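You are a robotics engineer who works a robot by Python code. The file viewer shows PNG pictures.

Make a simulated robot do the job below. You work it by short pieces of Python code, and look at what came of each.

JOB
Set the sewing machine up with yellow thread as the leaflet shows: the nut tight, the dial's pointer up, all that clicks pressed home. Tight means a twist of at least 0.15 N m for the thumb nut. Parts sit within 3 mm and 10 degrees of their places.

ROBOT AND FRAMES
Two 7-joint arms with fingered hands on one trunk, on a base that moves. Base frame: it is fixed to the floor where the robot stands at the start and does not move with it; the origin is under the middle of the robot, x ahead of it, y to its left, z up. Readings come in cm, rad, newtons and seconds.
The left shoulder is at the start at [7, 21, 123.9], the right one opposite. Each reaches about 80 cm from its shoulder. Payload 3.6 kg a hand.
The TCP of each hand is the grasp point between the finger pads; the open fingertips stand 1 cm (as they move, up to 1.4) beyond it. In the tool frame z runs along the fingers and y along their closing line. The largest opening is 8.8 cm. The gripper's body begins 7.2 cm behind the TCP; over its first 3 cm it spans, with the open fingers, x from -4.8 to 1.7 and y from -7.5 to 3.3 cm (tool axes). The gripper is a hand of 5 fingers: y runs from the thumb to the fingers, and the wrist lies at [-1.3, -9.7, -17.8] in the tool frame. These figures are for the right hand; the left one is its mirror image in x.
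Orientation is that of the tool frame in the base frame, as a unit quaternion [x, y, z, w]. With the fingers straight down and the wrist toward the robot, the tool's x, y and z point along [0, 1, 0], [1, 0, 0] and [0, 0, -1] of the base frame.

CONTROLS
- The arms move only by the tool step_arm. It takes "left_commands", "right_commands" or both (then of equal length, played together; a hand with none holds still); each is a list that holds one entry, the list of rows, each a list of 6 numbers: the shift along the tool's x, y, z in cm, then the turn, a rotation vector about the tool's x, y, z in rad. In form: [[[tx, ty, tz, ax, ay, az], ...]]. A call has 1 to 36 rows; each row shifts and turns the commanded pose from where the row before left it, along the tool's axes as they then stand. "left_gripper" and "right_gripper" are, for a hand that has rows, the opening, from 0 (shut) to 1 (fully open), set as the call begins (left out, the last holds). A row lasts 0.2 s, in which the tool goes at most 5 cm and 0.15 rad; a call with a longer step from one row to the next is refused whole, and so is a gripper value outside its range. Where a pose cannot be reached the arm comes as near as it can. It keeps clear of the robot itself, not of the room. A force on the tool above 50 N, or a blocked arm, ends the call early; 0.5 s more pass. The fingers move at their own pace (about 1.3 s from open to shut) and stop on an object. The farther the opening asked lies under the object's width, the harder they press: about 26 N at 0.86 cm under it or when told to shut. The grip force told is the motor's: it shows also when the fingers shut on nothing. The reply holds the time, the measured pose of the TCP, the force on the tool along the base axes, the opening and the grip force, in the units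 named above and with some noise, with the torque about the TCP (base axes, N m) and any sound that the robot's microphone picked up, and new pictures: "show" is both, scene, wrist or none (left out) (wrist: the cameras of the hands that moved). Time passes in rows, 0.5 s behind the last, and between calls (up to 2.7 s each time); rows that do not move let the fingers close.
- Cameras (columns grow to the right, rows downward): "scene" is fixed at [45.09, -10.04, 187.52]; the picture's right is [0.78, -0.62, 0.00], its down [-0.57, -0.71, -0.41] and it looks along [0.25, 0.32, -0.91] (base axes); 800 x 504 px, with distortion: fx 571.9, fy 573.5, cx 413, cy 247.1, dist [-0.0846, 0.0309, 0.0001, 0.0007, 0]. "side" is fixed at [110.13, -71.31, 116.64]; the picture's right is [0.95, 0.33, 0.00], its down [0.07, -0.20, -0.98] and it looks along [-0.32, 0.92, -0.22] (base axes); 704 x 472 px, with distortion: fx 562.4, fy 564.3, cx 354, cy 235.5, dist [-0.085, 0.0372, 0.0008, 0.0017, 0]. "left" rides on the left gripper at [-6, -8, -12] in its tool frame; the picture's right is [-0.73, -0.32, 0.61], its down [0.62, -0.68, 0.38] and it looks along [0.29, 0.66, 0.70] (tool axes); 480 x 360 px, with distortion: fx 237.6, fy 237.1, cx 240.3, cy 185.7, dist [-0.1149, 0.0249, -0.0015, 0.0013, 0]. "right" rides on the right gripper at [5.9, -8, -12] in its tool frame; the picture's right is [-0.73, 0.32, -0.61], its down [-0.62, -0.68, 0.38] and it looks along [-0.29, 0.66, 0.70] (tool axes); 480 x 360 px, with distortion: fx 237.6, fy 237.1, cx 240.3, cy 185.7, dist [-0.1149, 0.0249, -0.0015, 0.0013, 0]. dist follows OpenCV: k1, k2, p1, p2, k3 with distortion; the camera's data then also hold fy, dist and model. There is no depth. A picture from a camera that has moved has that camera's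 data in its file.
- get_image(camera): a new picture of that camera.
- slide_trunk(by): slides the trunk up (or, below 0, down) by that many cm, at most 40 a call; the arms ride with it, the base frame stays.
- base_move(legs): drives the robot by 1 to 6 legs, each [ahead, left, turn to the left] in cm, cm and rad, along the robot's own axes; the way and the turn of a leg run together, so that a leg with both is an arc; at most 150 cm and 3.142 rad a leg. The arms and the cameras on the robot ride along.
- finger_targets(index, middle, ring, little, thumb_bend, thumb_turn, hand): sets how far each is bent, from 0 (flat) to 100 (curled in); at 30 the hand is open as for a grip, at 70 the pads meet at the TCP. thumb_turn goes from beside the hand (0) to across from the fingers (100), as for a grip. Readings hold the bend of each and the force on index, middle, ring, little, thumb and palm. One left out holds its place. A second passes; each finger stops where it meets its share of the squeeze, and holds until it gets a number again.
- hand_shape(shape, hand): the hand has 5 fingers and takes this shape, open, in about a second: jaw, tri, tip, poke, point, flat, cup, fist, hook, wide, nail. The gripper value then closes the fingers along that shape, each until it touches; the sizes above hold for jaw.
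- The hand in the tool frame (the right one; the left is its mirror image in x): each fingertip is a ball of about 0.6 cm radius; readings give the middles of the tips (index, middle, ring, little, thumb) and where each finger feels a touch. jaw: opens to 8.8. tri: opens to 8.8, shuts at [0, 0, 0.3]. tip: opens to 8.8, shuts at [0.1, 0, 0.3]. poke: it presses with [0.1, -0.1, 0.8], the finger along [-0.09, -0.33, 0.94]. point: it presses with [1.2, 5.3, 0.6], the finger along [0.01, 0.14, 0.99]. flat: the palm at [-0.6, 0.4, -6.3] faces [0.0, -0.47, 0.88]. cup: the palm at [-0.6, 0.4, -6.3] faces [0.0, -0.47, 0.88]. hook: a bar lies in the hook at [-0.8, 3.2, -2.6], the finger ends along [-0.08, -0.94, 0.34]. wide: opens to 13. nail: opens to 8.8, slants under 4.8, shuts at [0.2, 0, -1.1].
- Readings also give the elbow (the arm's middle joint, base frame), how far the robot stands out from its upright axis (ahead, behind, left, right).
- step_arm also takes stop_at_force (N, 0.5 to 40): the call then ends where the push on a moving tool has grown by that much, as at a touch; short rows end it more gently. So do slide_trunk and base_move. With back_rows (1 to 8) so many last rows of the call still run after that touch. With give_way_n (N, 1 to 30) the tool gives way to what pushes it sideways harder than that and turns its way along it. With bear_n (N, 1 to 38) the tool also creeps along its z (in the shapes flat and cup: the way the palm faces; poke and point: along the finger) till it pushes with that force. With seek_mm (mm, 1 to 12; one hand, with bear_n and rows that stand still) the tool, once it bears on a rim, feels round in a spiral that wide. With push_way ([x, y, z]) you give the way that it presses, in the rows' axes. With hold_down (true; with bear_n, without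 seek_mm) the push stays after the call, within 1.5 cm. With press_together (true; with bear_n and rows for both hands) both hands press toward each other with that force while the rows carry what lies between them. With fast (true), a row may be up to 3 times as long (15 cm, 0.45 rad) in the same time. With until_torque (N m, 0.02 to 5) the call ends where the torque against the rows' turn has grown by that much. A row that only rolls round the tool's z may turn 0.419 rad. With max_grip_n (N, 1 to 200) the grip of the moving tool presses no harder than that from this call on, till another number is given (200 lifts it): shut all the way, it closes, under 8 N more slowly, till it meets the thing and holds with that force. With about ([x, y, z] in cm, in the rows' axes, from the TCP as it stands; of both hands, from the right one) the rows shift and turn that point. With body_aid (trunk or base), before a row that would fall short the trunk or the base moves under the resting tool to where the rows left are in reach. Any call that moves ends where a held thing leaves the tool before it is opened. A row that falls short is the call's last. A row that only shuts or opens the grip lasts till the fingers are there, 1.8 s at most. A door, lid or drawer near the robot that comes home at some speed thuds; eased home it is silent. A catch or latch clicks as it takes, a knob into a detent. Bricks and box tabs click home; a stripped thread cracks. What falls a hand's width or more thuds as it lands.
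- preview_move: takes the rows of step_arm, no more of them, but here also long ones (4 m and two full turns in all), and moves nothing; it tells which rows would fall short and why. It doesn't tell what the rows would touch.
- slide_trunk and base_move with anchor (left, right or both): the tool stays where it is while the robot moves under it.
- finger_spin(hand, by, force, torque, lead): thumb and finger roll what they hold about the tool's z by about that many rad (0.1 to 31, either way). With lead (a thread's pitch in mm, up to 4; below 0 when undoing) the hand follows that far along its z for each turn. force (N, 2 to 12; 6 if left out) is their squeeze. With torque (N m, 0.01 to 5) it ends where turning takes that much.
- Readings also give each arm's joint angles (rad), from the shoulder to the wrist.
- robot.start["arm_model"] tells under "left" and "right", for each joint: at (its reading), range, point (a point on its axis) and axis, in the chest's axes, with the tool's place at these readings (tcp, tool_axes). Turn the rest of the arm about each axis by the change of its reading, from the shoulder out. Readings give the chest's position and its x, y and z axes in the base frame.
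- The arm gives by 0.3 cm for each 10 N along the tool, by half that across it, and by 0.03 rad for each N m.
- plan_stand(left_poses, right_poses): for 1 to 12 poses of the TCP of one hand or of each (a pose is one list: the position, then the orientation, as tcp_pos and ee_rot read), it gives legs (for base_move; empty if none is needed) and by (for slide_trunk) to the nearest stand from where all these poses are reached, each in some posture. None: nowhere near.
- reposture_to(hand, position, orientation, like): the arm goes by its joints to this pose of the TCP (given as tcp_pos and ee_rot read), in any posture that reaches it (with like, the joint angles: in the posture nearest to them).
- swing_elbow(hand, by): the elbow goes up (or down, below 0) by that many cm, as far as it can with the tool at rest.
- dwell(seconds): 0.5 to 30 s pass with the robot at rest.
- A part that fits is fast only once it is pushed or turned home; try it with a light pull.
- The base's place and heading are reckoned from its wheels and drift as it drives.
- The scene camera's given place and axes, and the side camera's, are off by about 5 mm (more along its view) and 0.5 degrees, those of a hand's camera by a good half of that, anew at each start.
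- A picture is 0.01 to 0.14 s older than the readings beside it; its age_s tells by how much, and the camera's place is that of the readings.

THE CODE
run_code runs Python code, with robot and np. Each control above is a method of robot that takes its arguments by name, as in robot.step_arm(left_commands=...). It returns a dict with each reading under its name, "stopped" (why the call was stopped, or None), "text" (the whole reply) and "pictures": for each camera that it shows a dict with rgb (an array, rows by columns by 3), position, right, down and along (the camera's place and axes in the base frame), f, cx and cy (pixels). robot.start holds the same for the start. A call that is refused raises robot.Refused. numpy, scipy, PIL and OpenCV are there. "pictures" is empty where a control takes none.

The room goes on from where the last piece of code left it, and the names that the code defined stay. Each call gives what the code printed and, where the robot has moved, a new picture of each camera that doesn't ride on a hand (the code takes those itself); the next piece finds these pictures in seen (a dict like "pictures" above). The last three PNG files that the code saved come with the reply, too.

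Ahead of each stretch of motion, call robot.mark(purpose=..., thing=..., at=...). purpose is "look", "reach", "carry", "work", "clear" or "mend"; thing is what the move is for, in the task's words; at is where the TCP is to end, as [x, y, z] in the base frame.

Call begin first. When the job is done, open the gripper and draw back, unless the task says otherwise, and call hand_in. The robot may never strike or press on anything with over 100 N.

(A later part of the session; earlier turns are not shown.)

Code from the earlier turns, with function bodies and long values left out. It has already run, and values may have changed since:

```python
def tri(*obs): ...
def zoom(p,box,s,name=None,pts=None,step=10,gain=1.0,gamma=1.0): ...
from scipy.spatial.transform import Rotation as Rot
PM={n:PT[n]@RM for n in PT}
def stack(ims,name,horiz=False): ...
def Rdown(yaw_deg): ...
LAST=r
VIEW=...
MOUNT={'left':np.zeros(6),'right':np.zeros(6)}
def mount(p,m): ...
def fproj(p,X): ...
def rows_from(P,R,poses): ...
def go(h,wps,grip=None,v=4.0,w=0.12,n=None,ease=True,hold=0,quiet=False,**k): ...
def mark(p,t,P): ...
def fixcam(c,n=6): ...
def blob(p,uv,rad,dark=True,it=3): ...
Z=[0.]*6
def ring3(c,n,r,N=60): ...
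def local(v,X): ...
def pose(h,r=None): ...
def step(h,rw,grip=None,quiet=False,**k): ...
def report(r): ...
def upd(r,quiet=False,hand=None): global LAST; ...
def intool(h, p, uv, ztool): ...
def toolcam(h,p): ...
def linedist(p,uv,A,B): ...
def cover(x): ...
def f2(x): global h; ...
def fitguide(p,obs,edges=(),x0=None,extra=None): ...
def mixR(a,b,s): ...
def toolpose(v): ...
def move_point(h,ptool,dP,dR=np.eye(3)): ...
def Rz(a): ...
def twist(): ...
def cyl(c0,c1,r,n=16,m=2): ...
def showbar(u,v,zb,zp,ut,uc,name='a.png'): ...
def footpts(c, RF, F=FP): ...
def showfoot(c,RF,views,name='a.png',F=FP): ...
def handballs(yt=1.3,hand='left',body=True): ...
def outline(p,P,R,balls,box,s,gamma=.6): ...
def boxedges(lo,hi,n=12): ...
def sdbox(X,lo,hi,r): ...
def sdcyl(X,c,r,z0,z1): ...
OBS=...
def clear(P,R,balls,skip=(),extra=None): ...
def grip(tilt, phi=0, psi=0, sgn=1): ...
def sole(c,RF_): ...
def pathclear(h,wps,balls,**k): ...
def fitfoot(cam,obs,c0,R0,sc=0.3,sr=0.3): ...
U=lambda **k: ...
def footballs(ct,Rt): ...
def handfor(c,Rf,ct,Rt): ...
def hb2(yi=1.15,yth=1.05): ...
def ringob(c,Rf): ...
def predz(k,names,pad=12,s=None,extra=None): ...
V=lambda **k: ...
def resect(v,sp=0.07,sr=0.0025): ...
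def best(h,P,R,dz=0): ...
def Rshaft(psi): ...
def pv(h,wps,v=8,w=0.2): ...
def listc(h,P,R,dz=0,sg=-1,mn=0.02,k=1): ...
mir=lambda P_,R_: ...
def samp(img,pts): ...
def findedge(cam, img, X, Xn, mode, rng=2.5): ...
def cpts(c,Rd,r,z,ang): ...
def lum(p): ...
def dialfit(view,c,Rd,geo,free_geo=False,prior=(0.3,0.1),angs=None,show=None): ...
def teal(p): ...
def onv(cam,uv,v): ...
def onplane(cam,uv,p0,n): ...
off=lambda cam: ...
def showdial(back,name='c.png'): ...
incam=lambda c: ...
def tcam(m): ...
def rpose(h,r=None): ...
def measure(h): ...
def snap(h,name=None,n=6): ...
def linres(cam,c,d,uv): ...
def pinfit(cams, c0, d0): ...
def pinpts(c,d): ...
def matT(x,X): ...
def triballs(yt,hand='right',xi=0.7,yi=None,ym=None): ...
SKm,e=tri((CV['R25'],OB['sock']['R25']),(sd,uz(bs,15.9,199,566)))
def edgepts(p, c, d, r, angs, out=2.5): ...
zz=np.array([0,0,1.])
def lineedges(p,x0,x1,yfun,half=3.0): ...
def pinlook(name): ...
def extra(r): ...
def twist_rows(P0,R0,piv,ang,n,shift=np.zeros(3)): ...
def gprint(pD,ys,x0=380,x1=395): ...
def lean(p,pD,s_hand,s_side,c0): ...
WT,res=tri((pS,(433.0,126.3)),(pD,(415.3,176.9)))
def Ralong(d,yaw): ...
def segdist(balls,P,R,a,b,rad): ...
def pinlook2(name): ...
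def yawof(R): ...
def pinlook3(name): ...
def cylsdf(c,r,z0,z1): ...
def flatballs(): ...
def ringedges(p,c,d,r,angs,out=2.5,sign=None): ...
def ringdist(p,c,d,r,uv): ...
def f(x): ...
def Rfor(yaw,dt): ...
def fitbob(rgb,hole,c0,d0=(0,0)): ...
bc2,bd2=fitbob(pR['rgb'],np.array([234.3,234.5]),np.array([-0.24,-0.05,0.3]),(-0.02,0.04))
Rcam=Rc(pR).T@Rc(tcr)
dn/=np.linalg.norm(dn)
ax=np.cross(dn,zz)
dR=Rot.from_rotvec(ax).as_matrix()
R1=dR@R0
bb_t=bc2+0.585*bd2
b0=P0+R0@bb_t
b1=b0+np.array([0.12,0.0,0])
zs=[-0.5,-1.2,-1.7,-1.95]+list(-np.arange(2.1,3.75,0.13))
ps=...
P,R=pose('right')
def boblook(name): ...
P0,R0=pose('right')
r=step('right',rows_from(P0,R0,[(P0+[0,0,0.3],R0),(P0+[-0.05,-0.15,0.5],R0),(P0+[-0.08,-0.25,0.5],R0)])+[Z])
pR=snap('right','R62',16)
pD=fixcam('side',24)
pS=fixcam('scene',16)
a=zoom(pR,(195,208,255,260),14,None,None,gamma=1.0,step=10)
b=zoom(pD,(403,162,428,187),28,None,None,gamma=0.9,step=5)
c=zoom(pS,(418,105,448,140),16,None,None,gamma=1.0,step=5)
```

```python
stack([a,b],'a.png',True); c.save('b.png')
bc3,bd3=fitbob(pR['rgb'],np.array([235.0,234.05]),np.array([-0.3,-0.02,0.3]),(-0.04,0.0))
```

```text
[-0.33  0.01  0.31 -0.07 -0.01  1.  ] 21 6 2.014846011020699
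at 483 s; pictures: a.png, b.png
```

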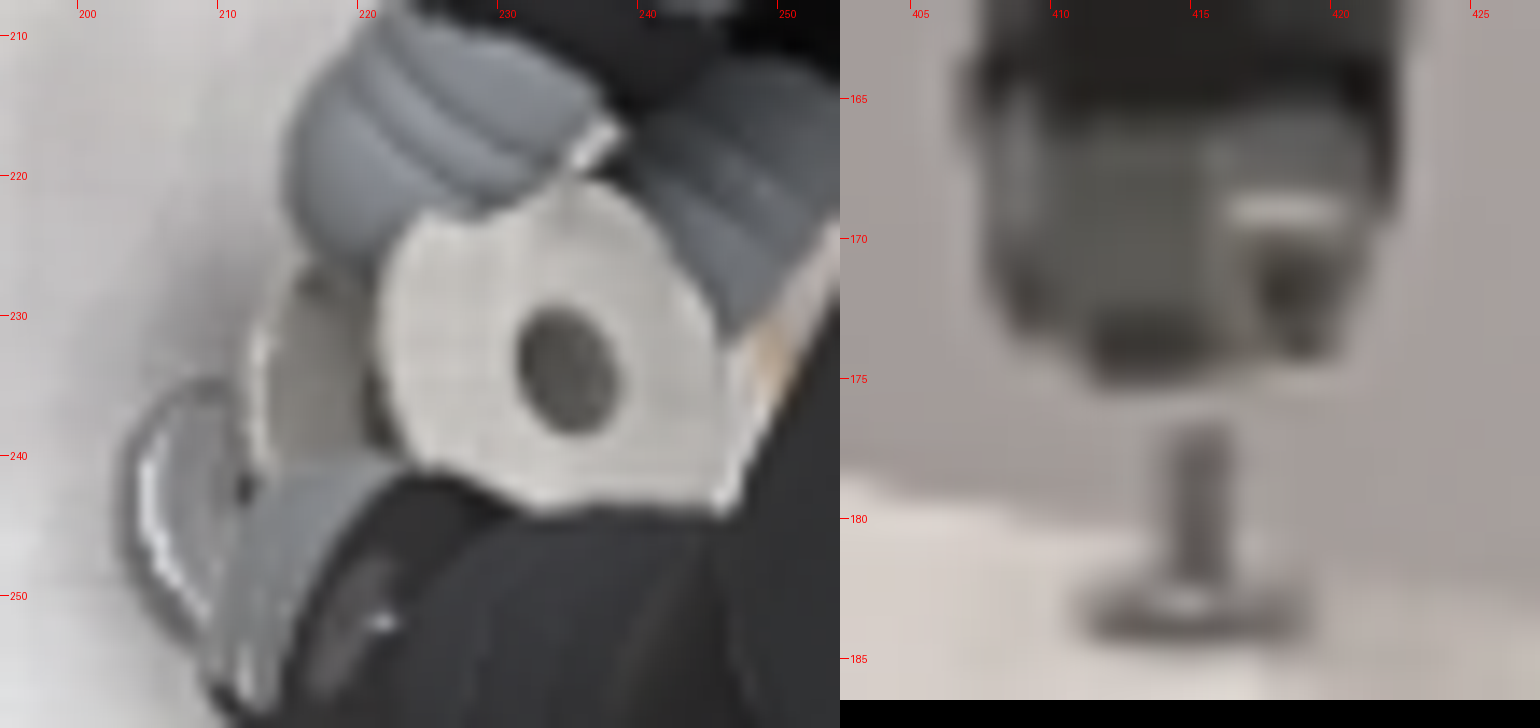

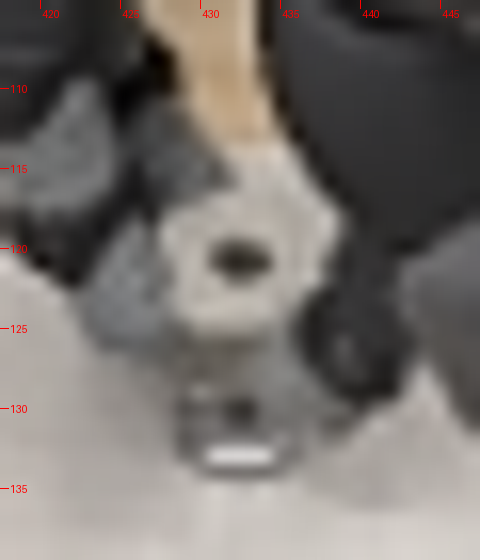

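```python
P0,R0=pose('right')
r=step('right',rows_from(P0,R0,[(P0+[0.07,-0.05,-0.1],R0),(P0+[0.13,-0.09,-0.3],R0)])+[Z]); extra(r)
def boblook2(name):
    pR=snap('right',name,10); pD=fixcam('side',16); pS=fixcam('scene',12)
    a=zoom(pR,(195,208,255,260),12,None,None,gamma=1.0,step=10)
    b=zoom(pD,(403,162,428,187),25,None,None,gamma=0.9,step=5)
    c=zoom(pS,(418,105,448,140),16,None,None,gamma=1.0,step=5)
    stack([a,b,c],'a.png',True); return pR,pD,pS
pR,pD,pS=boblook2('R63'); gprint(pD,range(168,180),406,426); print(blob(pS,(433,122),3.2,True),blob(pR,(235.5,234),6.5,True))
```

```text
right P [ 40.92  81.73 105.96] y [-0.77, 0.638, -0.018] z [-0.006, -0.036, -0.999] F [ 0.88  0.51 -0.8 ] M [ 0.01  0.01 -0.05] w 1.32 grip 7.0 ff [0.5, 4.8, 0.0, 0.0, 5.3, 0.0] q [1.62, 0.55, -1.91, 1.33, 1.84, -0.66, -0.2]
  t=483.8 stopped: None []
  meas-pred [-0.02  0.02  0.02]
['right_fingertips: [[0.75, 0.61, 0.28], [-0.76, 1.43, 0.27], [-2.05, -0.43, -5.5], [-3.15, -0.54, -5.85], [0.04, -1.3, 0.21]]', 'right_touch: [[0.49, 0.55, 0.34], [-0.7, 0.97, 0.3], -, -, [-0.06, -0.82, 0.15]]']
    [406 407 408 409 410 411 412 413 414 415 416 417 418 419 420 421 422 423 424 425]
168 [153 106  92  94  71  61  69  68  69  72  86  73  76  78  79  77  46 132 156 155]
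169 [153 140  99 105  85  71  72  73  72  75  96  77  82  80  84  85  67 147 156 154]
170 [152 151 101 107  87  72  72  72  72  74  95  91  95  95  99  90  70 156 156 153]
171 [152 153 101  96  82  75  77  76  75  79 100 108  98  97 103  90 100 156 155 153]
172 [152 153  90  78  77  76  77  77  77  79  98 100  74  69  80  89 143 157 154 153]
173 [152 153  95  66  74  76  78  78  78  80  96  95  56  49  68  99 150 156 154 153]
174 [151 153 120  63  66  74  63  56  55  69  99 101  49  50  78 123 153 154 154 153]
175 [150 152 136  82  88  85  49  46  46  61  98 106  89  84 108 145 154 153 154 153]
176 [149 150 150 140 141 124  60  52  54  72 109 121 137 129 139 151 152 153 153 152]
177 [149 149 150 150 150 144 119 118 107  96 113 143 152 153 154 152 152 153 152 153]
178 [147 147 147 148 149 150 151 154 128  87 101 147 152 151 151 151 151 152 153 152]
179 [150 150 150 147 147 148 150 150 118  63  76 146 153 151 151 151 153 153 152 152]
(np.float64(433.01085640922423), np.float64(121.92142382534666)) (np.float64(235.06039963875602), np.float64(234.0607154749652))
at 484 s; pictures: scene, side, a.png
```

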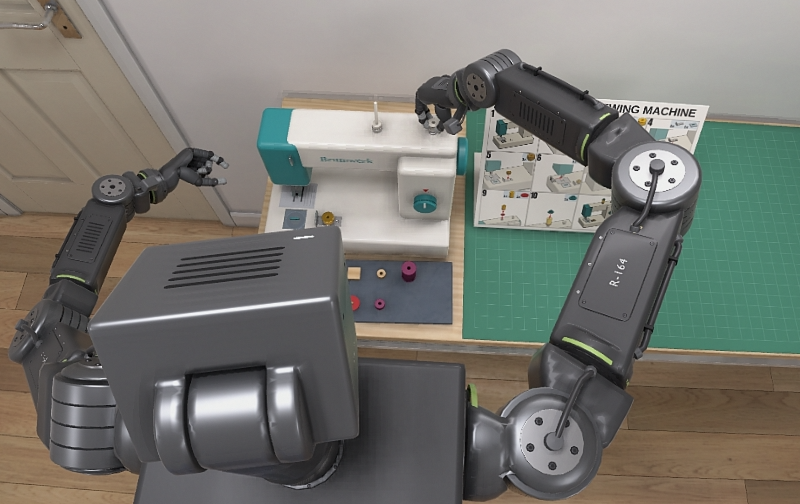

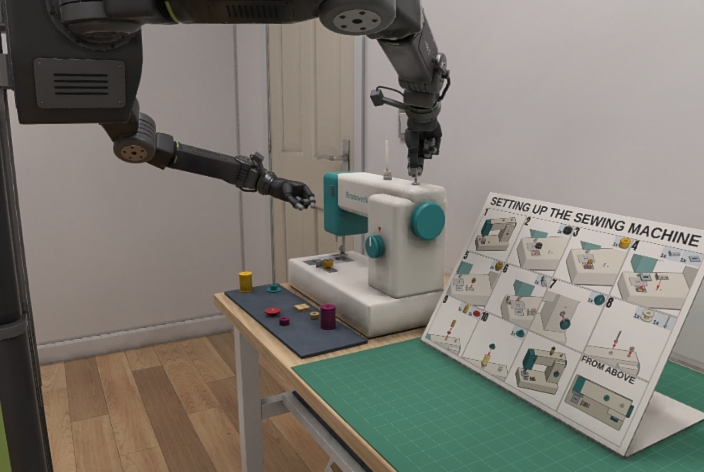

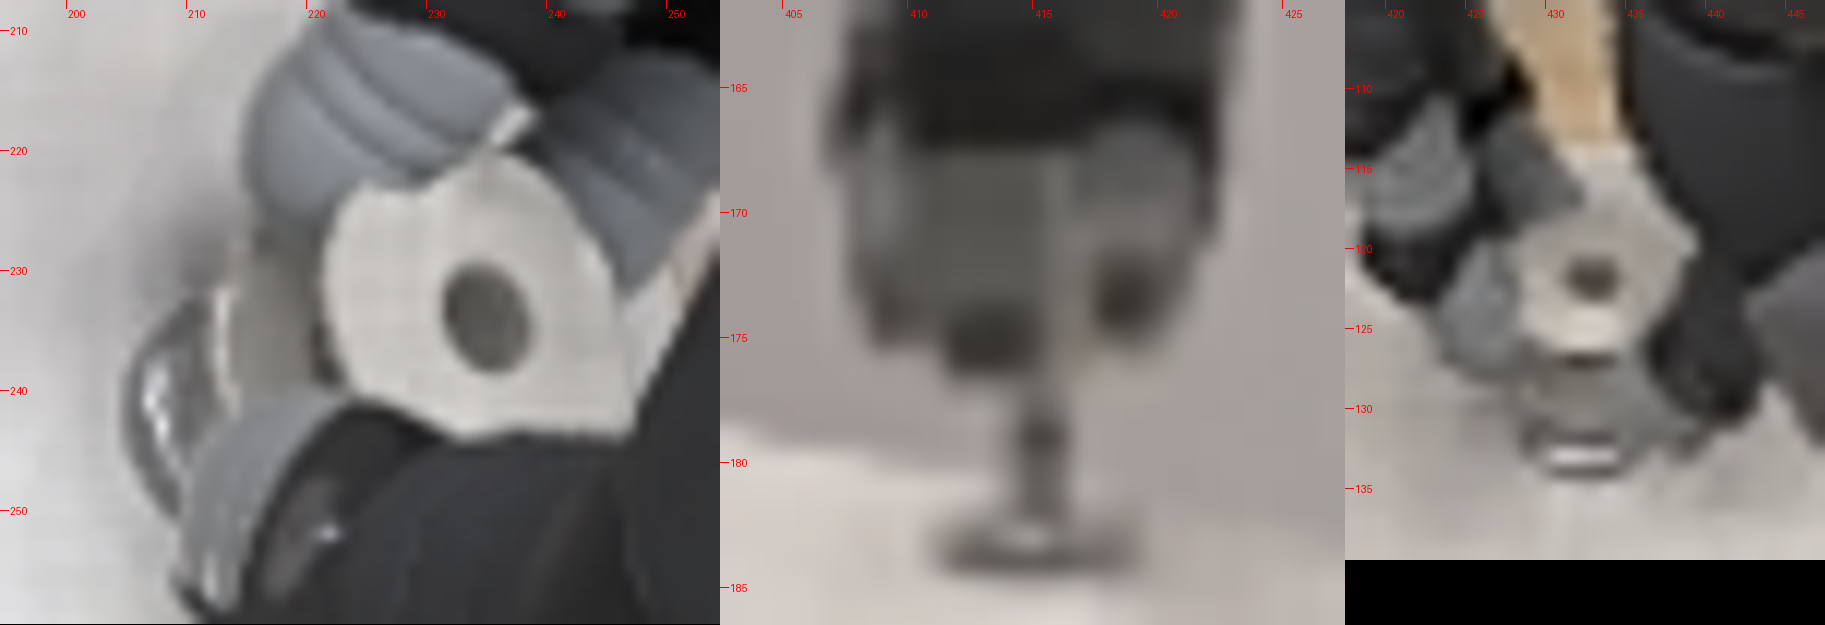

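```python
P0,R0=pose('right')
mark('work','white bobbin',P0+[0,0,-1.35])
r=step('right',rows_from(P0,R0,[(P0+[0.03,0,-z],R0) for z in np.arange(0.12,1.7,0.12)]),stop_at_force=3); extra(r); print(pose('right')[0]-P0)
pR,pD,pS=boblook2('R64'); gprint(pD,range(172,186),406,426); print(blob(pS,(433,125),3.2,True),blob(pR,(235.5,234),6.5,True))
```

```text
right P [ 40.85  81.76 104.78] y [-0.771, 0.637, -0.017] z [-0.006, -0.035, -0.999] F [-1.43  1.01 -0.3 ] M [ 0.01 -0.    0.03] w 1.32 grip 6.5 ff [2.8, 6.1, 0.0, 0.0, 5.2, 0.1] q [1.59, 0.55, -1.9, 1.32, 1.83, -0.65, -0.21]
  t=486.7 stopped: stopped in row 12 (right hand): the force on the tool changed by as much as was asked; the commanded pose now lies on the row's line, as far along as the tool got ['heard: snap']
  meas-pred [-0.1   0.03  0.5 ]
['right_fingertips: [[0.75, 0.61, 0.28], [-0.66, 1.38, 0.3], [-2.05, -0.43, -5.5], [-3.15, -0.54, -5.85], [-0.09, -1.28, 0.19]]', 'right_touch: [[0.48, 0.82, 0.78], [-0.65, 1.01, 0.3], -, -, [-0.14, -0.95, 0.18]]', 'heard: snap', "stopped in row 12 (right hand): the force on the tool changed by as much as was asked; the commanded pose now lies on the row's line, as far along as the tool got"]
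[-0.07  0.03 -1.18]
    [406 407 408 409 410 411 412 413 414 415 416 417 418 419 420 421 422 423 424 425]
172 [154 109  39  63  45  29  28  28  28  30  30  30  36  31  14  42 142 158 155 154]
173 [153 104  64  97  51  29  31  33  33  33  31  40  67  68  40  38 135 156 154 153]
174 [151 111  87  95  58  47  57  63  64  68  62  55  67  75  71  53 143 156 154 153]
175 [152 142 101 112  92  82  83  81  81  84  95  93  82  86  91  77 145 156 154 153]
176 [151 152 102 107  92  80  79  75  75  77  95 129 125 125 125 115 148 154 154 153]
177 [151 152  97  90  84  81  80  80  80  81  93 106 109 110 114 136 153 153 153 153]
178 [150 151  82  68  78  81  81  82  82  81  94  88  74  76  90 134 153 153 153 152]
179 [151 153  93  53  75  83  79  76  75  77  89  88  60  56  91 139 153 153 152 153]
180 [195 193 153  69  70  78  69  66  67  71  84  86  63  62 116 151 153 153 152 153]
181 [194 195 179 108  97  89  55  49  51  58  78  90  87  89 134 153 153 152 152 152]
182 [190 186 183 158 141 112  53  42  43  50  66  85  96 106 136 155 156 154 153 152]
183 [188 179 176 167 162 142  89  59  51  63  70  82  92 114 144 159 166 166 166 163]
184 [186 173 166 161 158 150 113  89  71  69  68  77  96 117 143 154 163 166 167 167]
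185 [187 182 173 168 164 164 167 160 152 153 157 164 157 157 159 161 166 165 168 169]
(np.float64(432.78200918348705), np.float64(125.66625311797826)) (np.float64(235.7852398535255), np.float64(234.14566150218823))
at 487 s; pictures: scene, side, a.png
```

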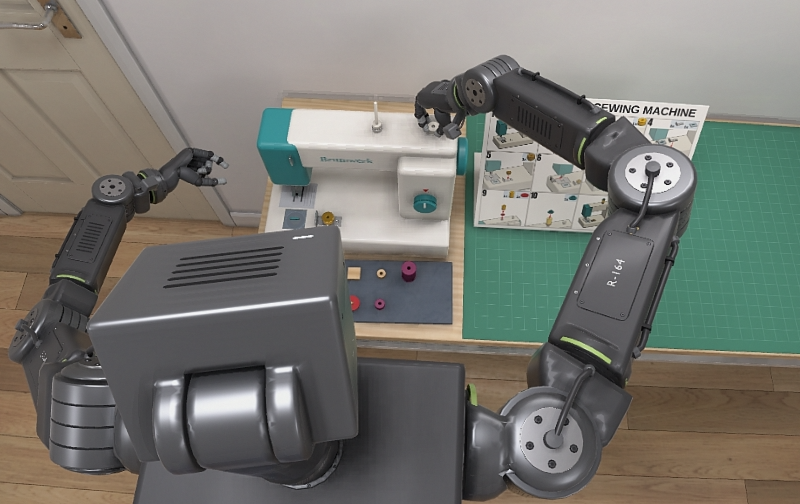

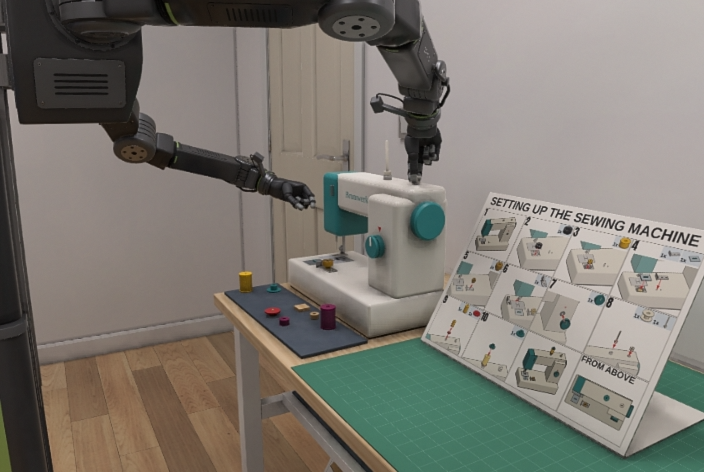

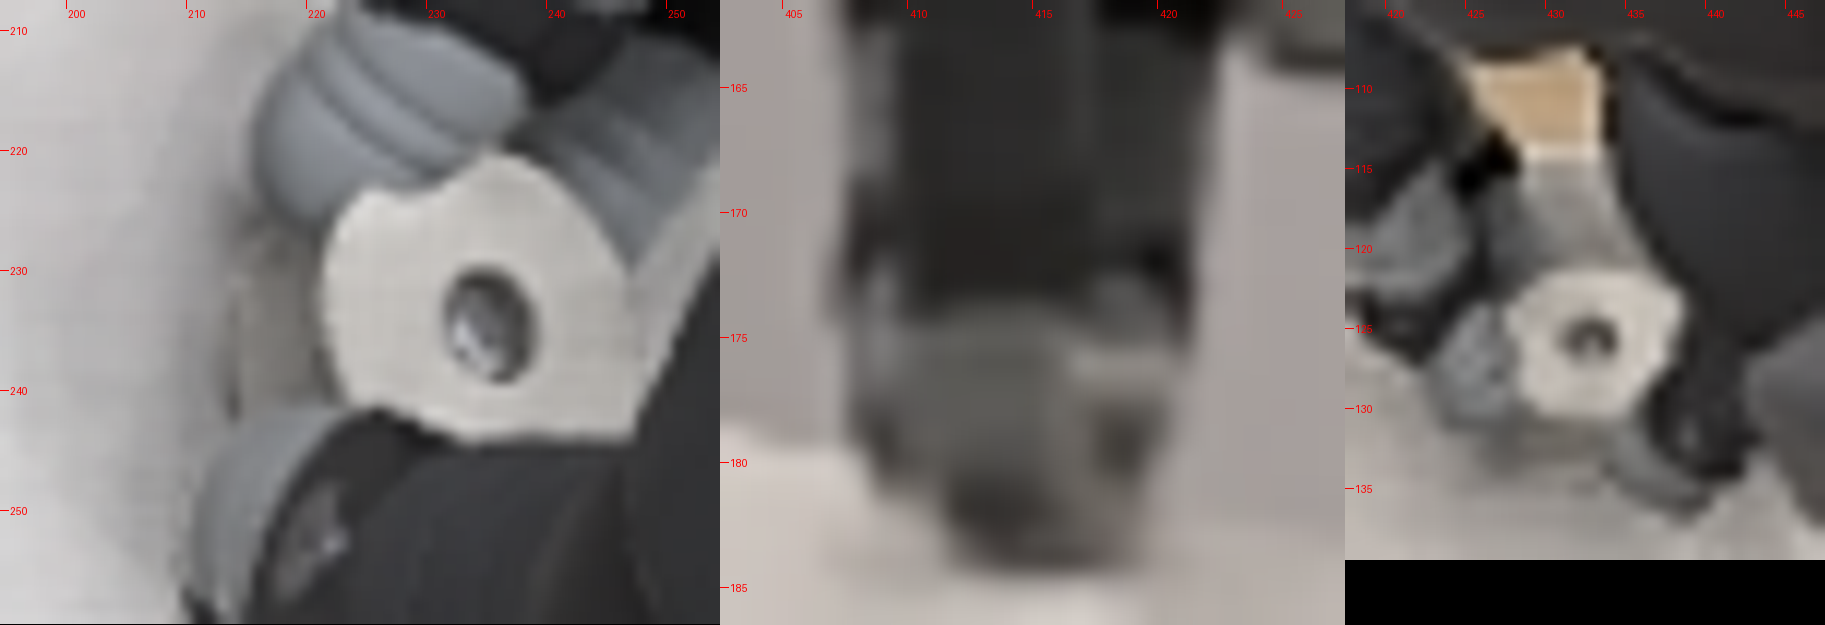

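```python
P0,R0=pose('right'); pw=(R0.T@np.array([0,0,-1.])).tolist()
d=R0.T@np.array([-0.05,0.03,0])
r=step('right',[[*d,0,0,0]]+[Z]*3,bear_n=6,push_way=pw); extra(r); P1,R1=pose('right'); print(P1-P0)
pD=fixcam('side',8); gprint(pD,range(174,180),414,424)
r=step('right',rows_from(P1,R1,[(P1+[0,0,z],R1) for z in (0.3,0.55)])+[Z]*2); extra(r); print(pose('right')[0]-P0)
pR,pD,pS=boblook2('R65'); gprint(pD,range(174,180),414,424); print(blob(pS,(433,125),3.2,True))
```

```text
right P [ 40.87  81.81 104.65] y [-0.77, 0.638, -0.016] z [-0.007, -0.033, -0.999] F [-0.35  0.09  6.1 ] M [ 0.01 -0.02  0.02] w 1.34 grip 6.9 ff [1.4, 5.8, 0.0, 0.0, 5.6, 0.0] q [1.59, 0.54, -1.9, 1.31, 1.83, -0.64, -0.21]
  t=487.9 stopped: None []
  meas-pred [ 0.06  0.02 -0.13]
['right_mean force: [0.14, 0.8, 4.69]', 'right_fingertips: [[0.65, 0.68, 0.19], [-0.83, 1.41, 0.34], [-2.05, -0.43, -5.5], [-3.15, -0.54, -5.85], [0.01, -1.36, 0.27]]', 'right_touch: [[0.42, 0.74, 0.42], [-0.72, 1.0, 0.29], -, -, [-0.03, -0.92, 0.18]]']
[ 0.01  0.05 -0.13]
    [414 415 416 417 418 419 420 421 422 423]
174 [ 36  36  36  59  86  85  77  41  67 160]
175 [ 72  74  82 101  99  91  89  79  84 158]
176 [ 74  78 106 134 125 118 117  97 101 156]
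177 [ 73  74  91 102 103 107 108  95 127 156]
178 [ 77  78  87  83  75  78  84 104 146 155]
179 [ 66  69  86  83  57  52  68 112 150 154]
right P [ 40.84  81.77 104.76] y [-0.771, 0.637, -0.017] z [-0.008, -0.036, -0.999] F [-0.71 -0.1  -2.2 ] M [0.05 0.   0.  ] w 1.24 grip 7.0 ff [1.6, 4.5, 0.1, 0.0, 4.8, 0.1] q [1.59, 0.55, -1.9, 1.32, 1.83, -0.65, -0.21]
  t=489.0 stopped: None []
  meas-pred [-0.02 -0.04 -0.44]
['right_mean force: [-0.82, 0.33, -1.41]', 'right_fingertips: [[0.74, 0.73, 0.34], [-0.83, 1.41, 0.34], [-2.05, -0.43, -5.5], [-3.15, -0.54, -5.85], [0.0, -1.37, 0.19]]', 'right_touch: [[0.46, 0.68, 0.65], [-0.76, 0.86, 0.32], -, -, [-0.14, -0.87, 0.19]]']
[-0.01  0.01 -0.02]
    [414 415 416 417 418 419 420 421 422 423]
174 [ 77  78  85  86  92  85  76  82  59 152]
175 [ 77  77  94 100 101  97  90  87  92 158]
176 [ 72  75 107 139 133 125 118  99 102 156]
177 [ 76  78 103 119 110 110 108  99 131 155]
178 [ 74  76  93  94  71  70  80  99 147 155]
179 [ 69  71  90  92  57  46  66 114 151 153]
(np.float64(432.84672789896666), np.float64(125.70588595484118))
at 489 s; pictures: scene, side, a.png
```

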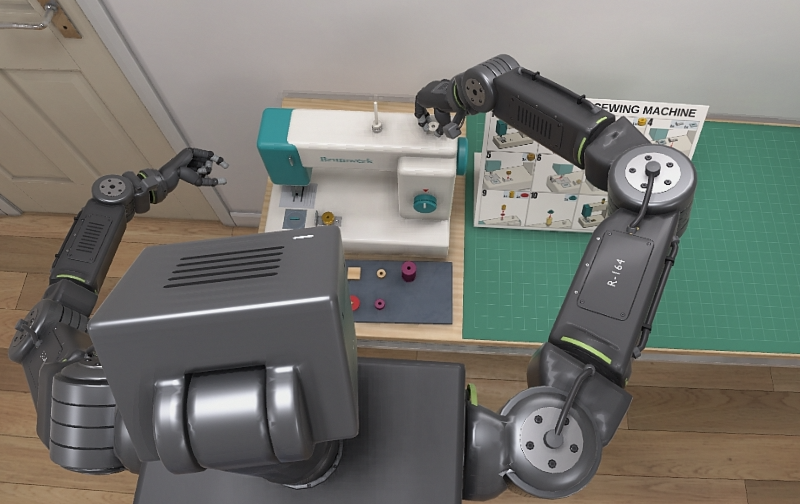

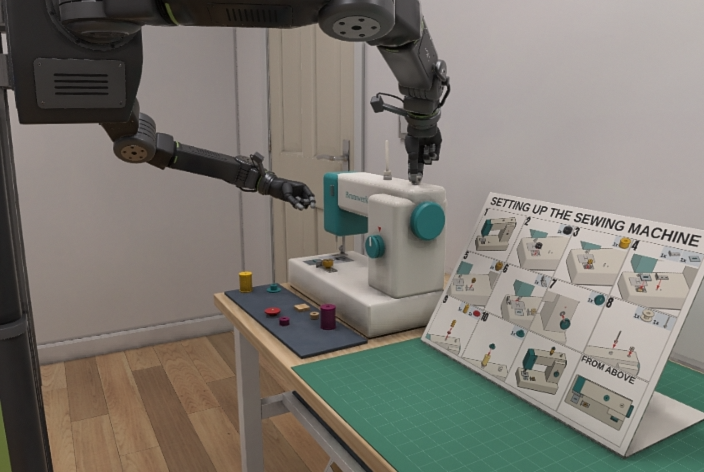

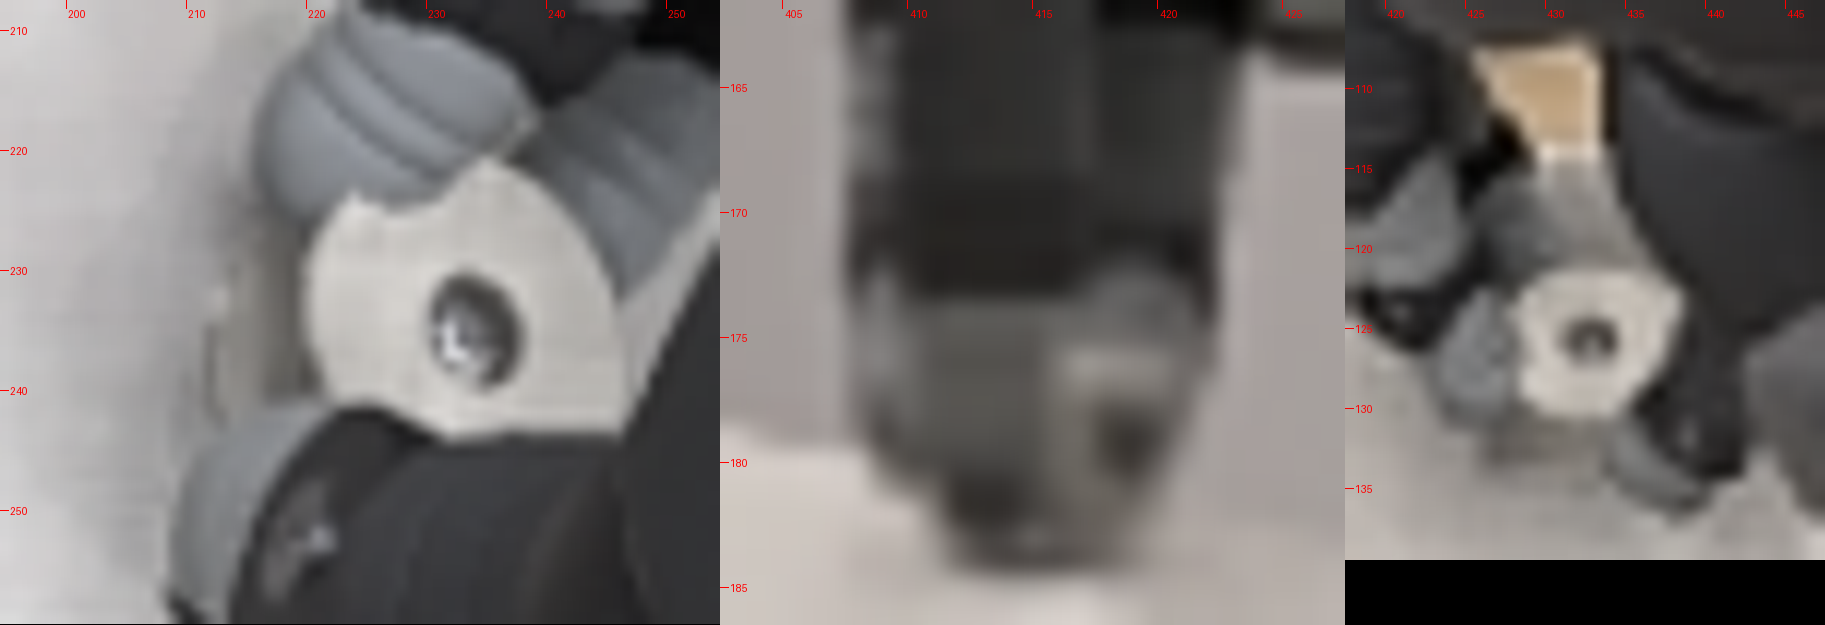

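```python
p57=mount(VIEW['R57'][0],MOUNT['right']); p58=mount(VIEW['R58'][0],MOUNT['right']); p59=mount(VIEW['R59'][0],MOUNT['right'])
pD=fixcam('side',24); pS=fixcam('scene',16)
FE=PM['felt2']; ims=[]
for p in (p57,p58):
    u=fproj(p,FE).astype(int); ims.append(zoom(p,(u[0]-30,u[1]-28,u[0]+30,u[1]+30),11,None,fproj(p,ring3([FE[0],FE[1],77.7],zz,1.65,24)),step=10))
u=fproj(pD,FE).astype(int); ims.append(zoom(pD,(u[0]-13,u[1]-8,u[0]+13,u[1]+14),24,None,fproj(pD,np.r_[ring3([FE[0],FE[1],77.7],zz,1.65,16),ring3([FE[0],FE[1],76.65],zz,0.8,8)]),gamma=0.7,step=5))
stack(ims,'a.png',True)
a=zoom(pS,(366,95,388,136),20,None,fproj(pS,np.array([SKm+[0,0,z] for z in (0,0.85,7.0)])),step=5)
b=zoom(pD,(378,135,398,182),18,None,fproj(pD,np.array([SKm+[0,0,z] for z in (0,0.85,7.0)])),step=5,gamma=1.3)
stack([a,b],'b.png',True)
```

```text
at 489 s; pictures: a.png, b.png
```

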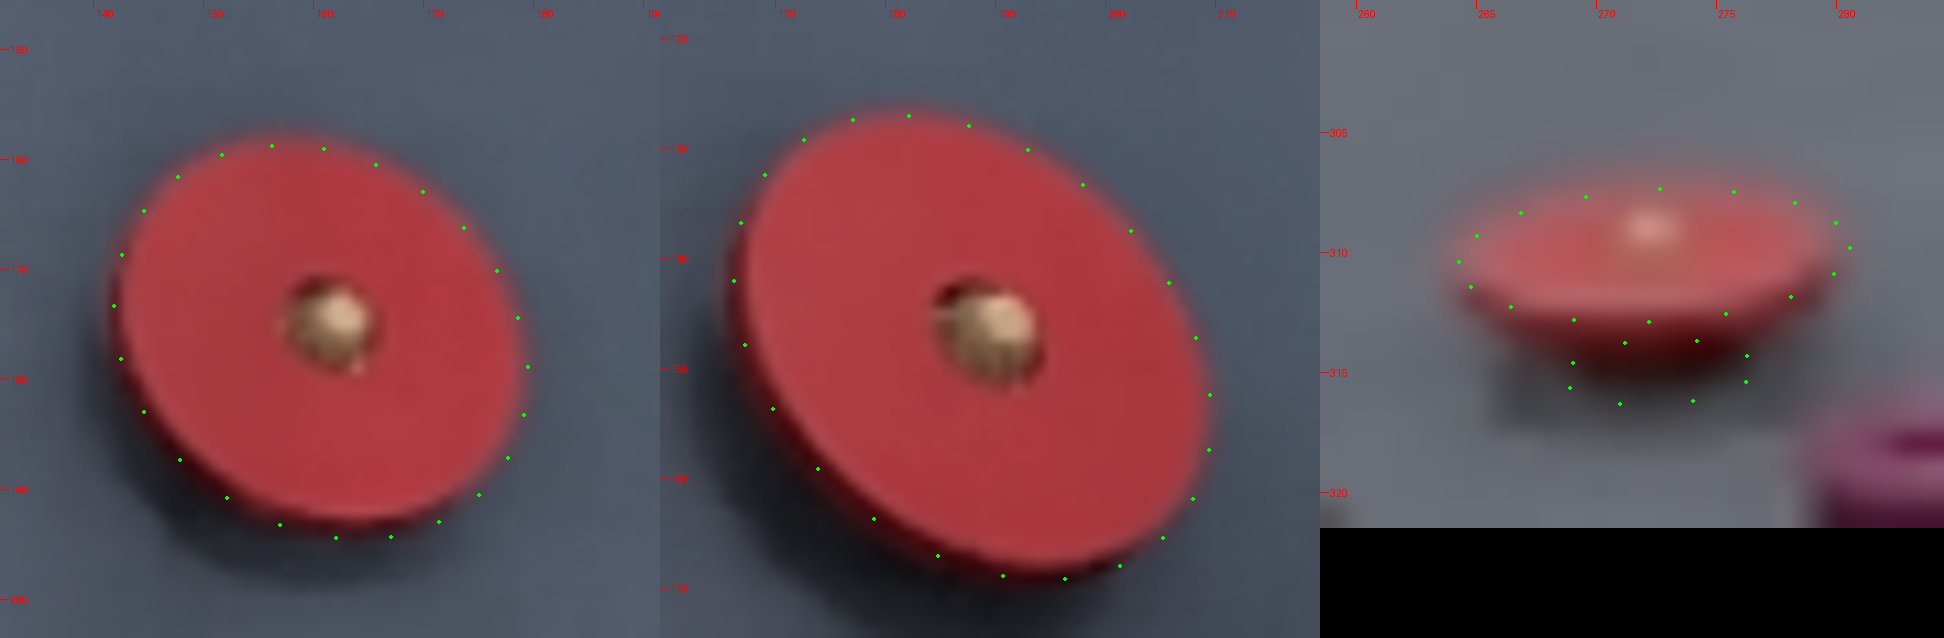

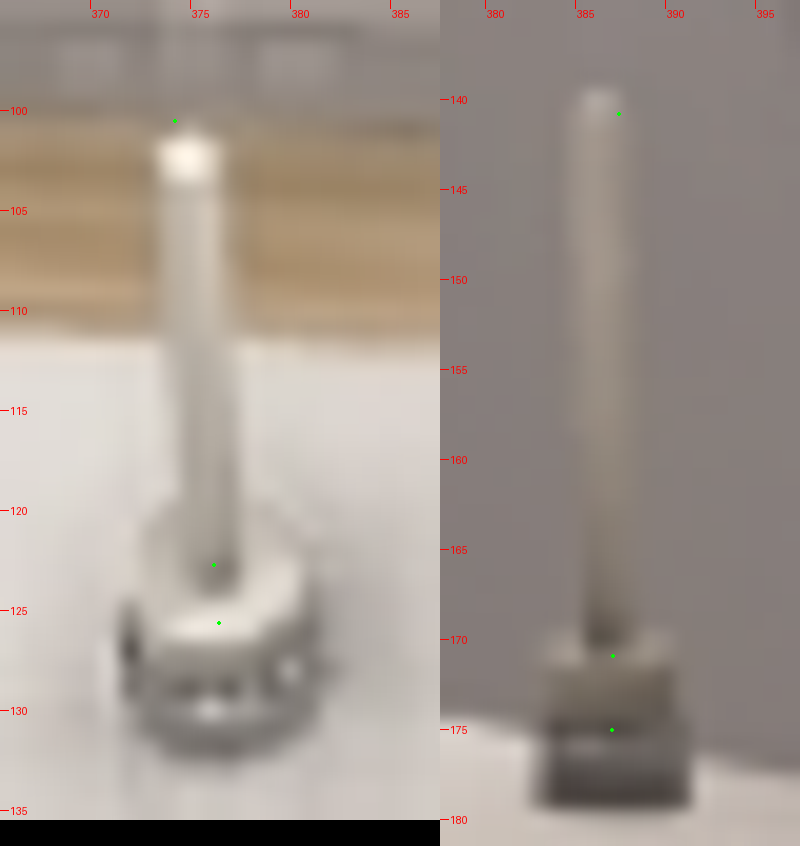

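```python
PT,res=tri((pS,(374.9,102.4)),(pD,(386.3,139.8))); print('pin top',PT,res)
PB,res=tri((pS,(376.3,123.2)),(pD,(386.7,170.3))); print('collar top',PB,res)
OBS['winder']=cylsdf(WT,1.05,103,105.0)
P0,R0=pose('right'); Rf=Rdown(140); Ph=np.array([FE[0],FE[1],80.6])
tb5=triballs(2.85)
wps=[(P0+[0,0,2.0],R0),(np.array([40,78,108.5]),R0),(np.array([35,65,103.]),Rf),(np.array([27.5,58.3,88.]),Rf),(Ph,Rf)]
pathclear('right',wps,tb5,skip=('winder',)); print(pv('right',wps,4,0.12), clear(np.array([FE[0],FE[1],77.96]),Rf,tb5,skip=('felt','mat'))[:2])
mark('clear','white bobbin',P0+[0,0,2])
r=step('right',[[*(R0.T@np.array([0,0,-0.1])),0,0,0],Z],grip=0.5,quiet=True)
mark('reach','red felt',Ph)
r=go('right',wps,v=4,w=0.12,hold=2); extra(r)
pR=snap('right','R66',10); pD=fixcam('side',12); pS=fixcam('scene',8)
P,R=pose('right')
a=zoom(pR,(165,200,255,285),10,None,fproj(pR,ring3([FE[0],FE[1],77.8],zz,1.65,24)),step=10)
b=zoom(pD,(403,168,428,190),25,None,None,gamma=1.0,step=5)
c=zoom(pS,(422,116,444,138),18,None,None,gamma=1.0,step=5)
stack([a,b,c],'a.png',True)
```

```text
pin top [ 31.18  81.53 111.4 ] [array([ 0.2, -0.3]), array([-0.2,  0.2])]
collar top [ 31.05  81.83 105.19] [array([ 0.1, -0.1]), array([-0.1,  0.1])]
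min clearance 0.65 arm at [ 40.84  81.77 105.25] step 0 of 96
(14, 'every row is in reach') (np.float64(2.2187301352145603), 'pbob')
right P [26.48 57.66 80.63] y [-0.766, 0.643, 0.005] z [-0.002, 0.005, -1.0] F [ 0.12 -0.29  0.9 ] M [-0.02 -0.01  0.  ] w 4.29 grip 0.1 ff [0.0, 0.1, 0.0, 0.0, 0.0, 0.0] q [1.0, 0.3, -2.03, 1.62, 0.18, -0.69, 1.24]
  t=493.7 stopped: None []
  meas-pred [-0.08 -0.02  0.03]
['right_mean force: [0.0, 0.23, -0.32]', 'right_fingertips: [[0.85, 2.7, 0.36], [-0.72, 2.74, 0.46], [-2.06, -0.42, -4.7], [-3.06, -0.7, -5.19], [0.07, -2.88, 0.26]]']
at 494 s; pictures: scene, side, a.png
```

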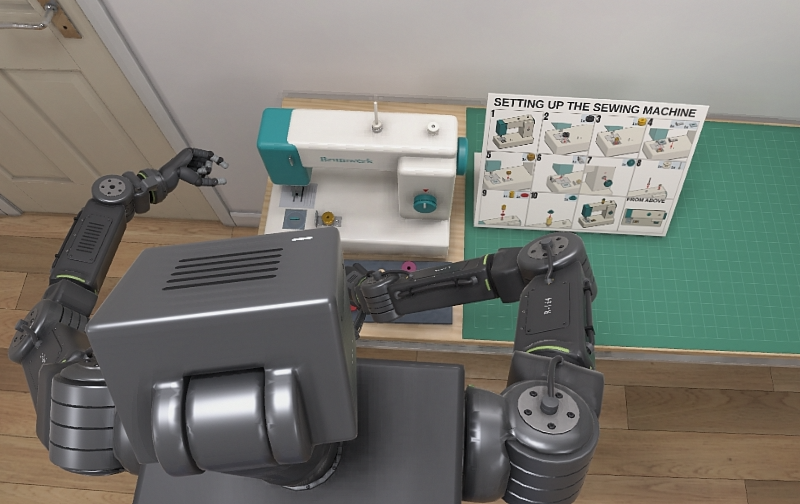

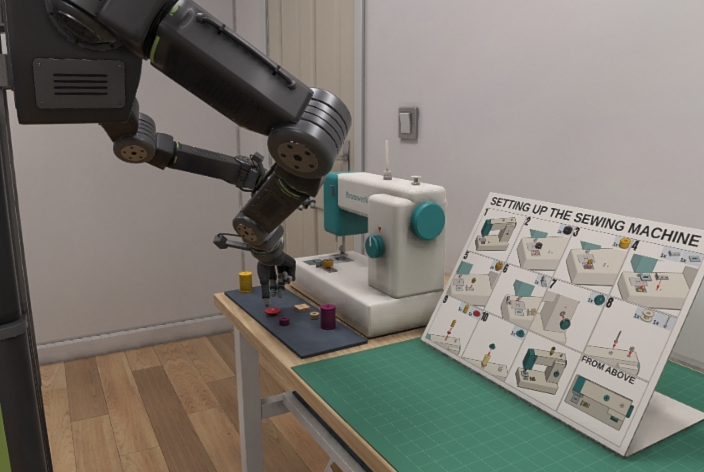

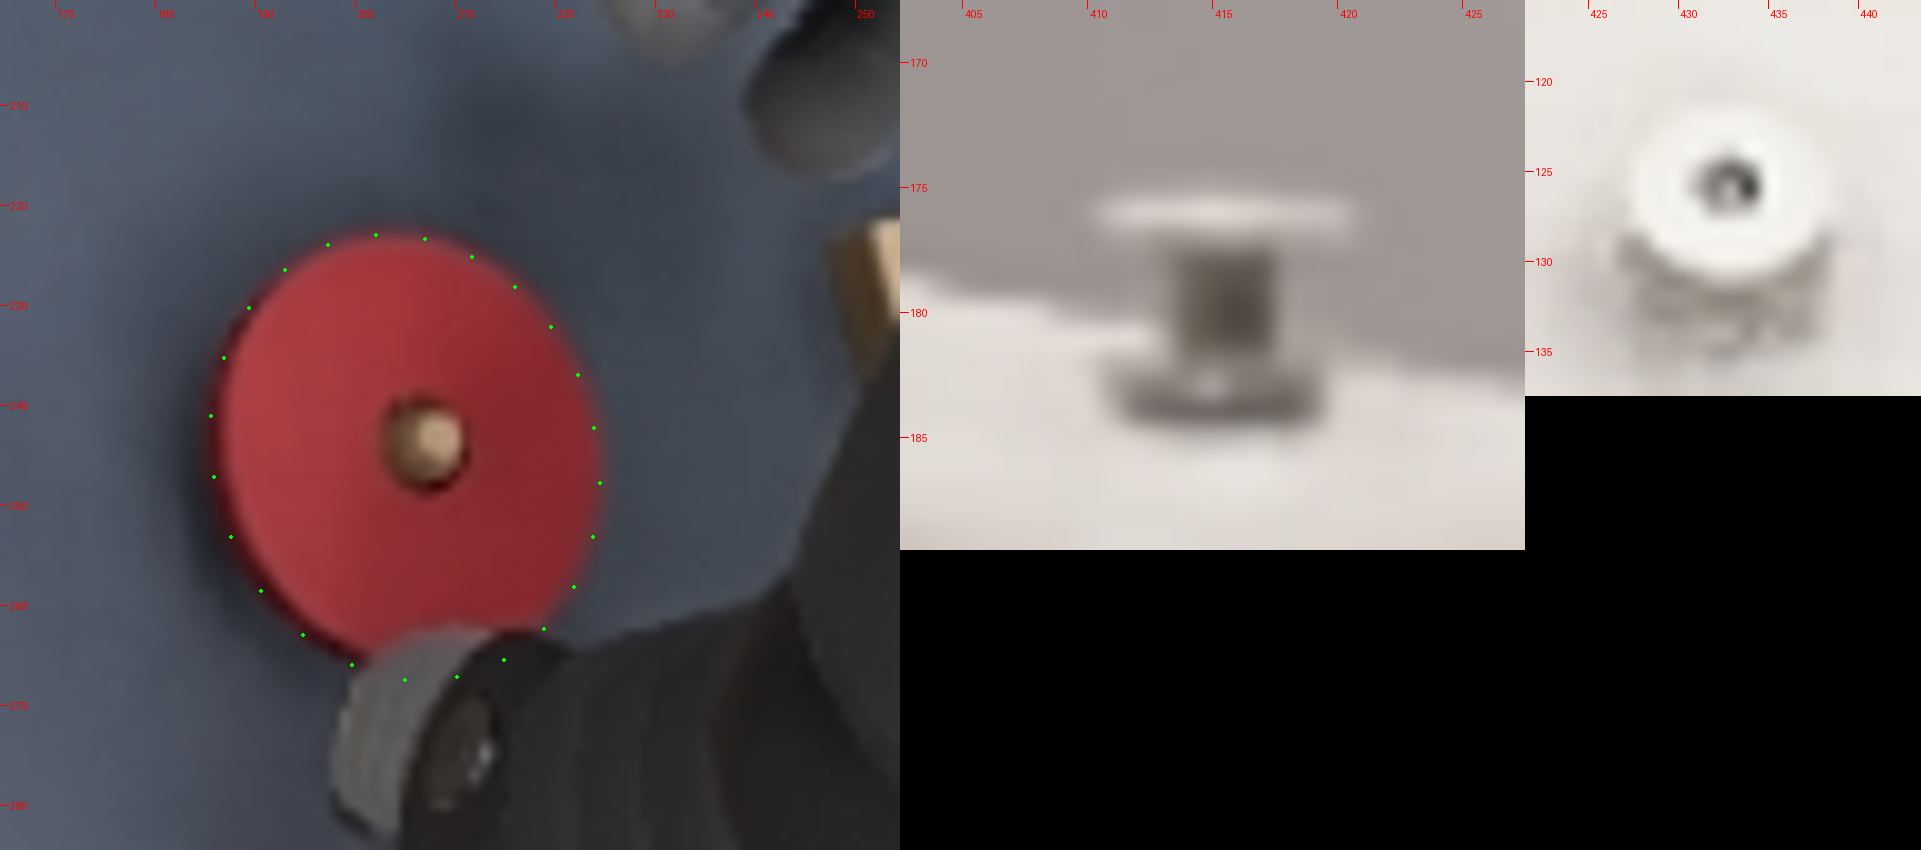

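```python
Pg=np.array([FE[0],FE[1]+0.03,77.98])-Rf@np.array([-0.05,0.0,0])
mark('reach','red felt',Pg)
r=go('right',[(Pg,Rf)],v=0.8,hold=1); extra(r)
def feltlook(name,zt_=0.15):
    pR=snap('right',name,10); pD=fixcam('side',12)
    P,R=pose('right')
    a=zoom(pR,(185,195,275,280),10,None,fproj(pR,ring3(P+R@np.array([-0.05,0,zt_]),R[:,2],1.62,24)),step=10,gamma=0.8)
    u=fproj(pD,P).astype(int)
    b=zoom(pD,(u[0]-20,u[1]-18,u[0]+20,u[1]+12),24,None,fproj(pD,P+np.array(LAST['right_fingertips'])[[0,1,4]]@R.T),gamma=0.7,step=5)
    stack([a,b],'a.png',True); return pR,pD
pR,pD=feltlook('R67')
```

```text
right P [26.53 57.74 78.02] y [-0.766, 0.643, -0.001] z [-0.0, -0.002, -1.0] F [-1.01 -0.36 -0.1 ] M [-0.01  0.01 -0.01] w 4.29 grip 0.0 ff [0.0, 0.0, 0.0, 0.0, 0.1, 0.0] q [0.95, 0.28, -2.02, 1.52, 0.16, -0.63, 1.24]
  t=495.5 stopped: None []
  meas-pred [0.01 0.12 0.08]
['right_fingertips: [[0.85, 2.7, 0.36], [-0.72, 2.74, 0.46], [-2.06, -0.42, -4.7], [-3.06, -0.7, -5.19], [0.07, -2.88, 0.26]]']
at 496 s; pictures: scene, side, a.png
```

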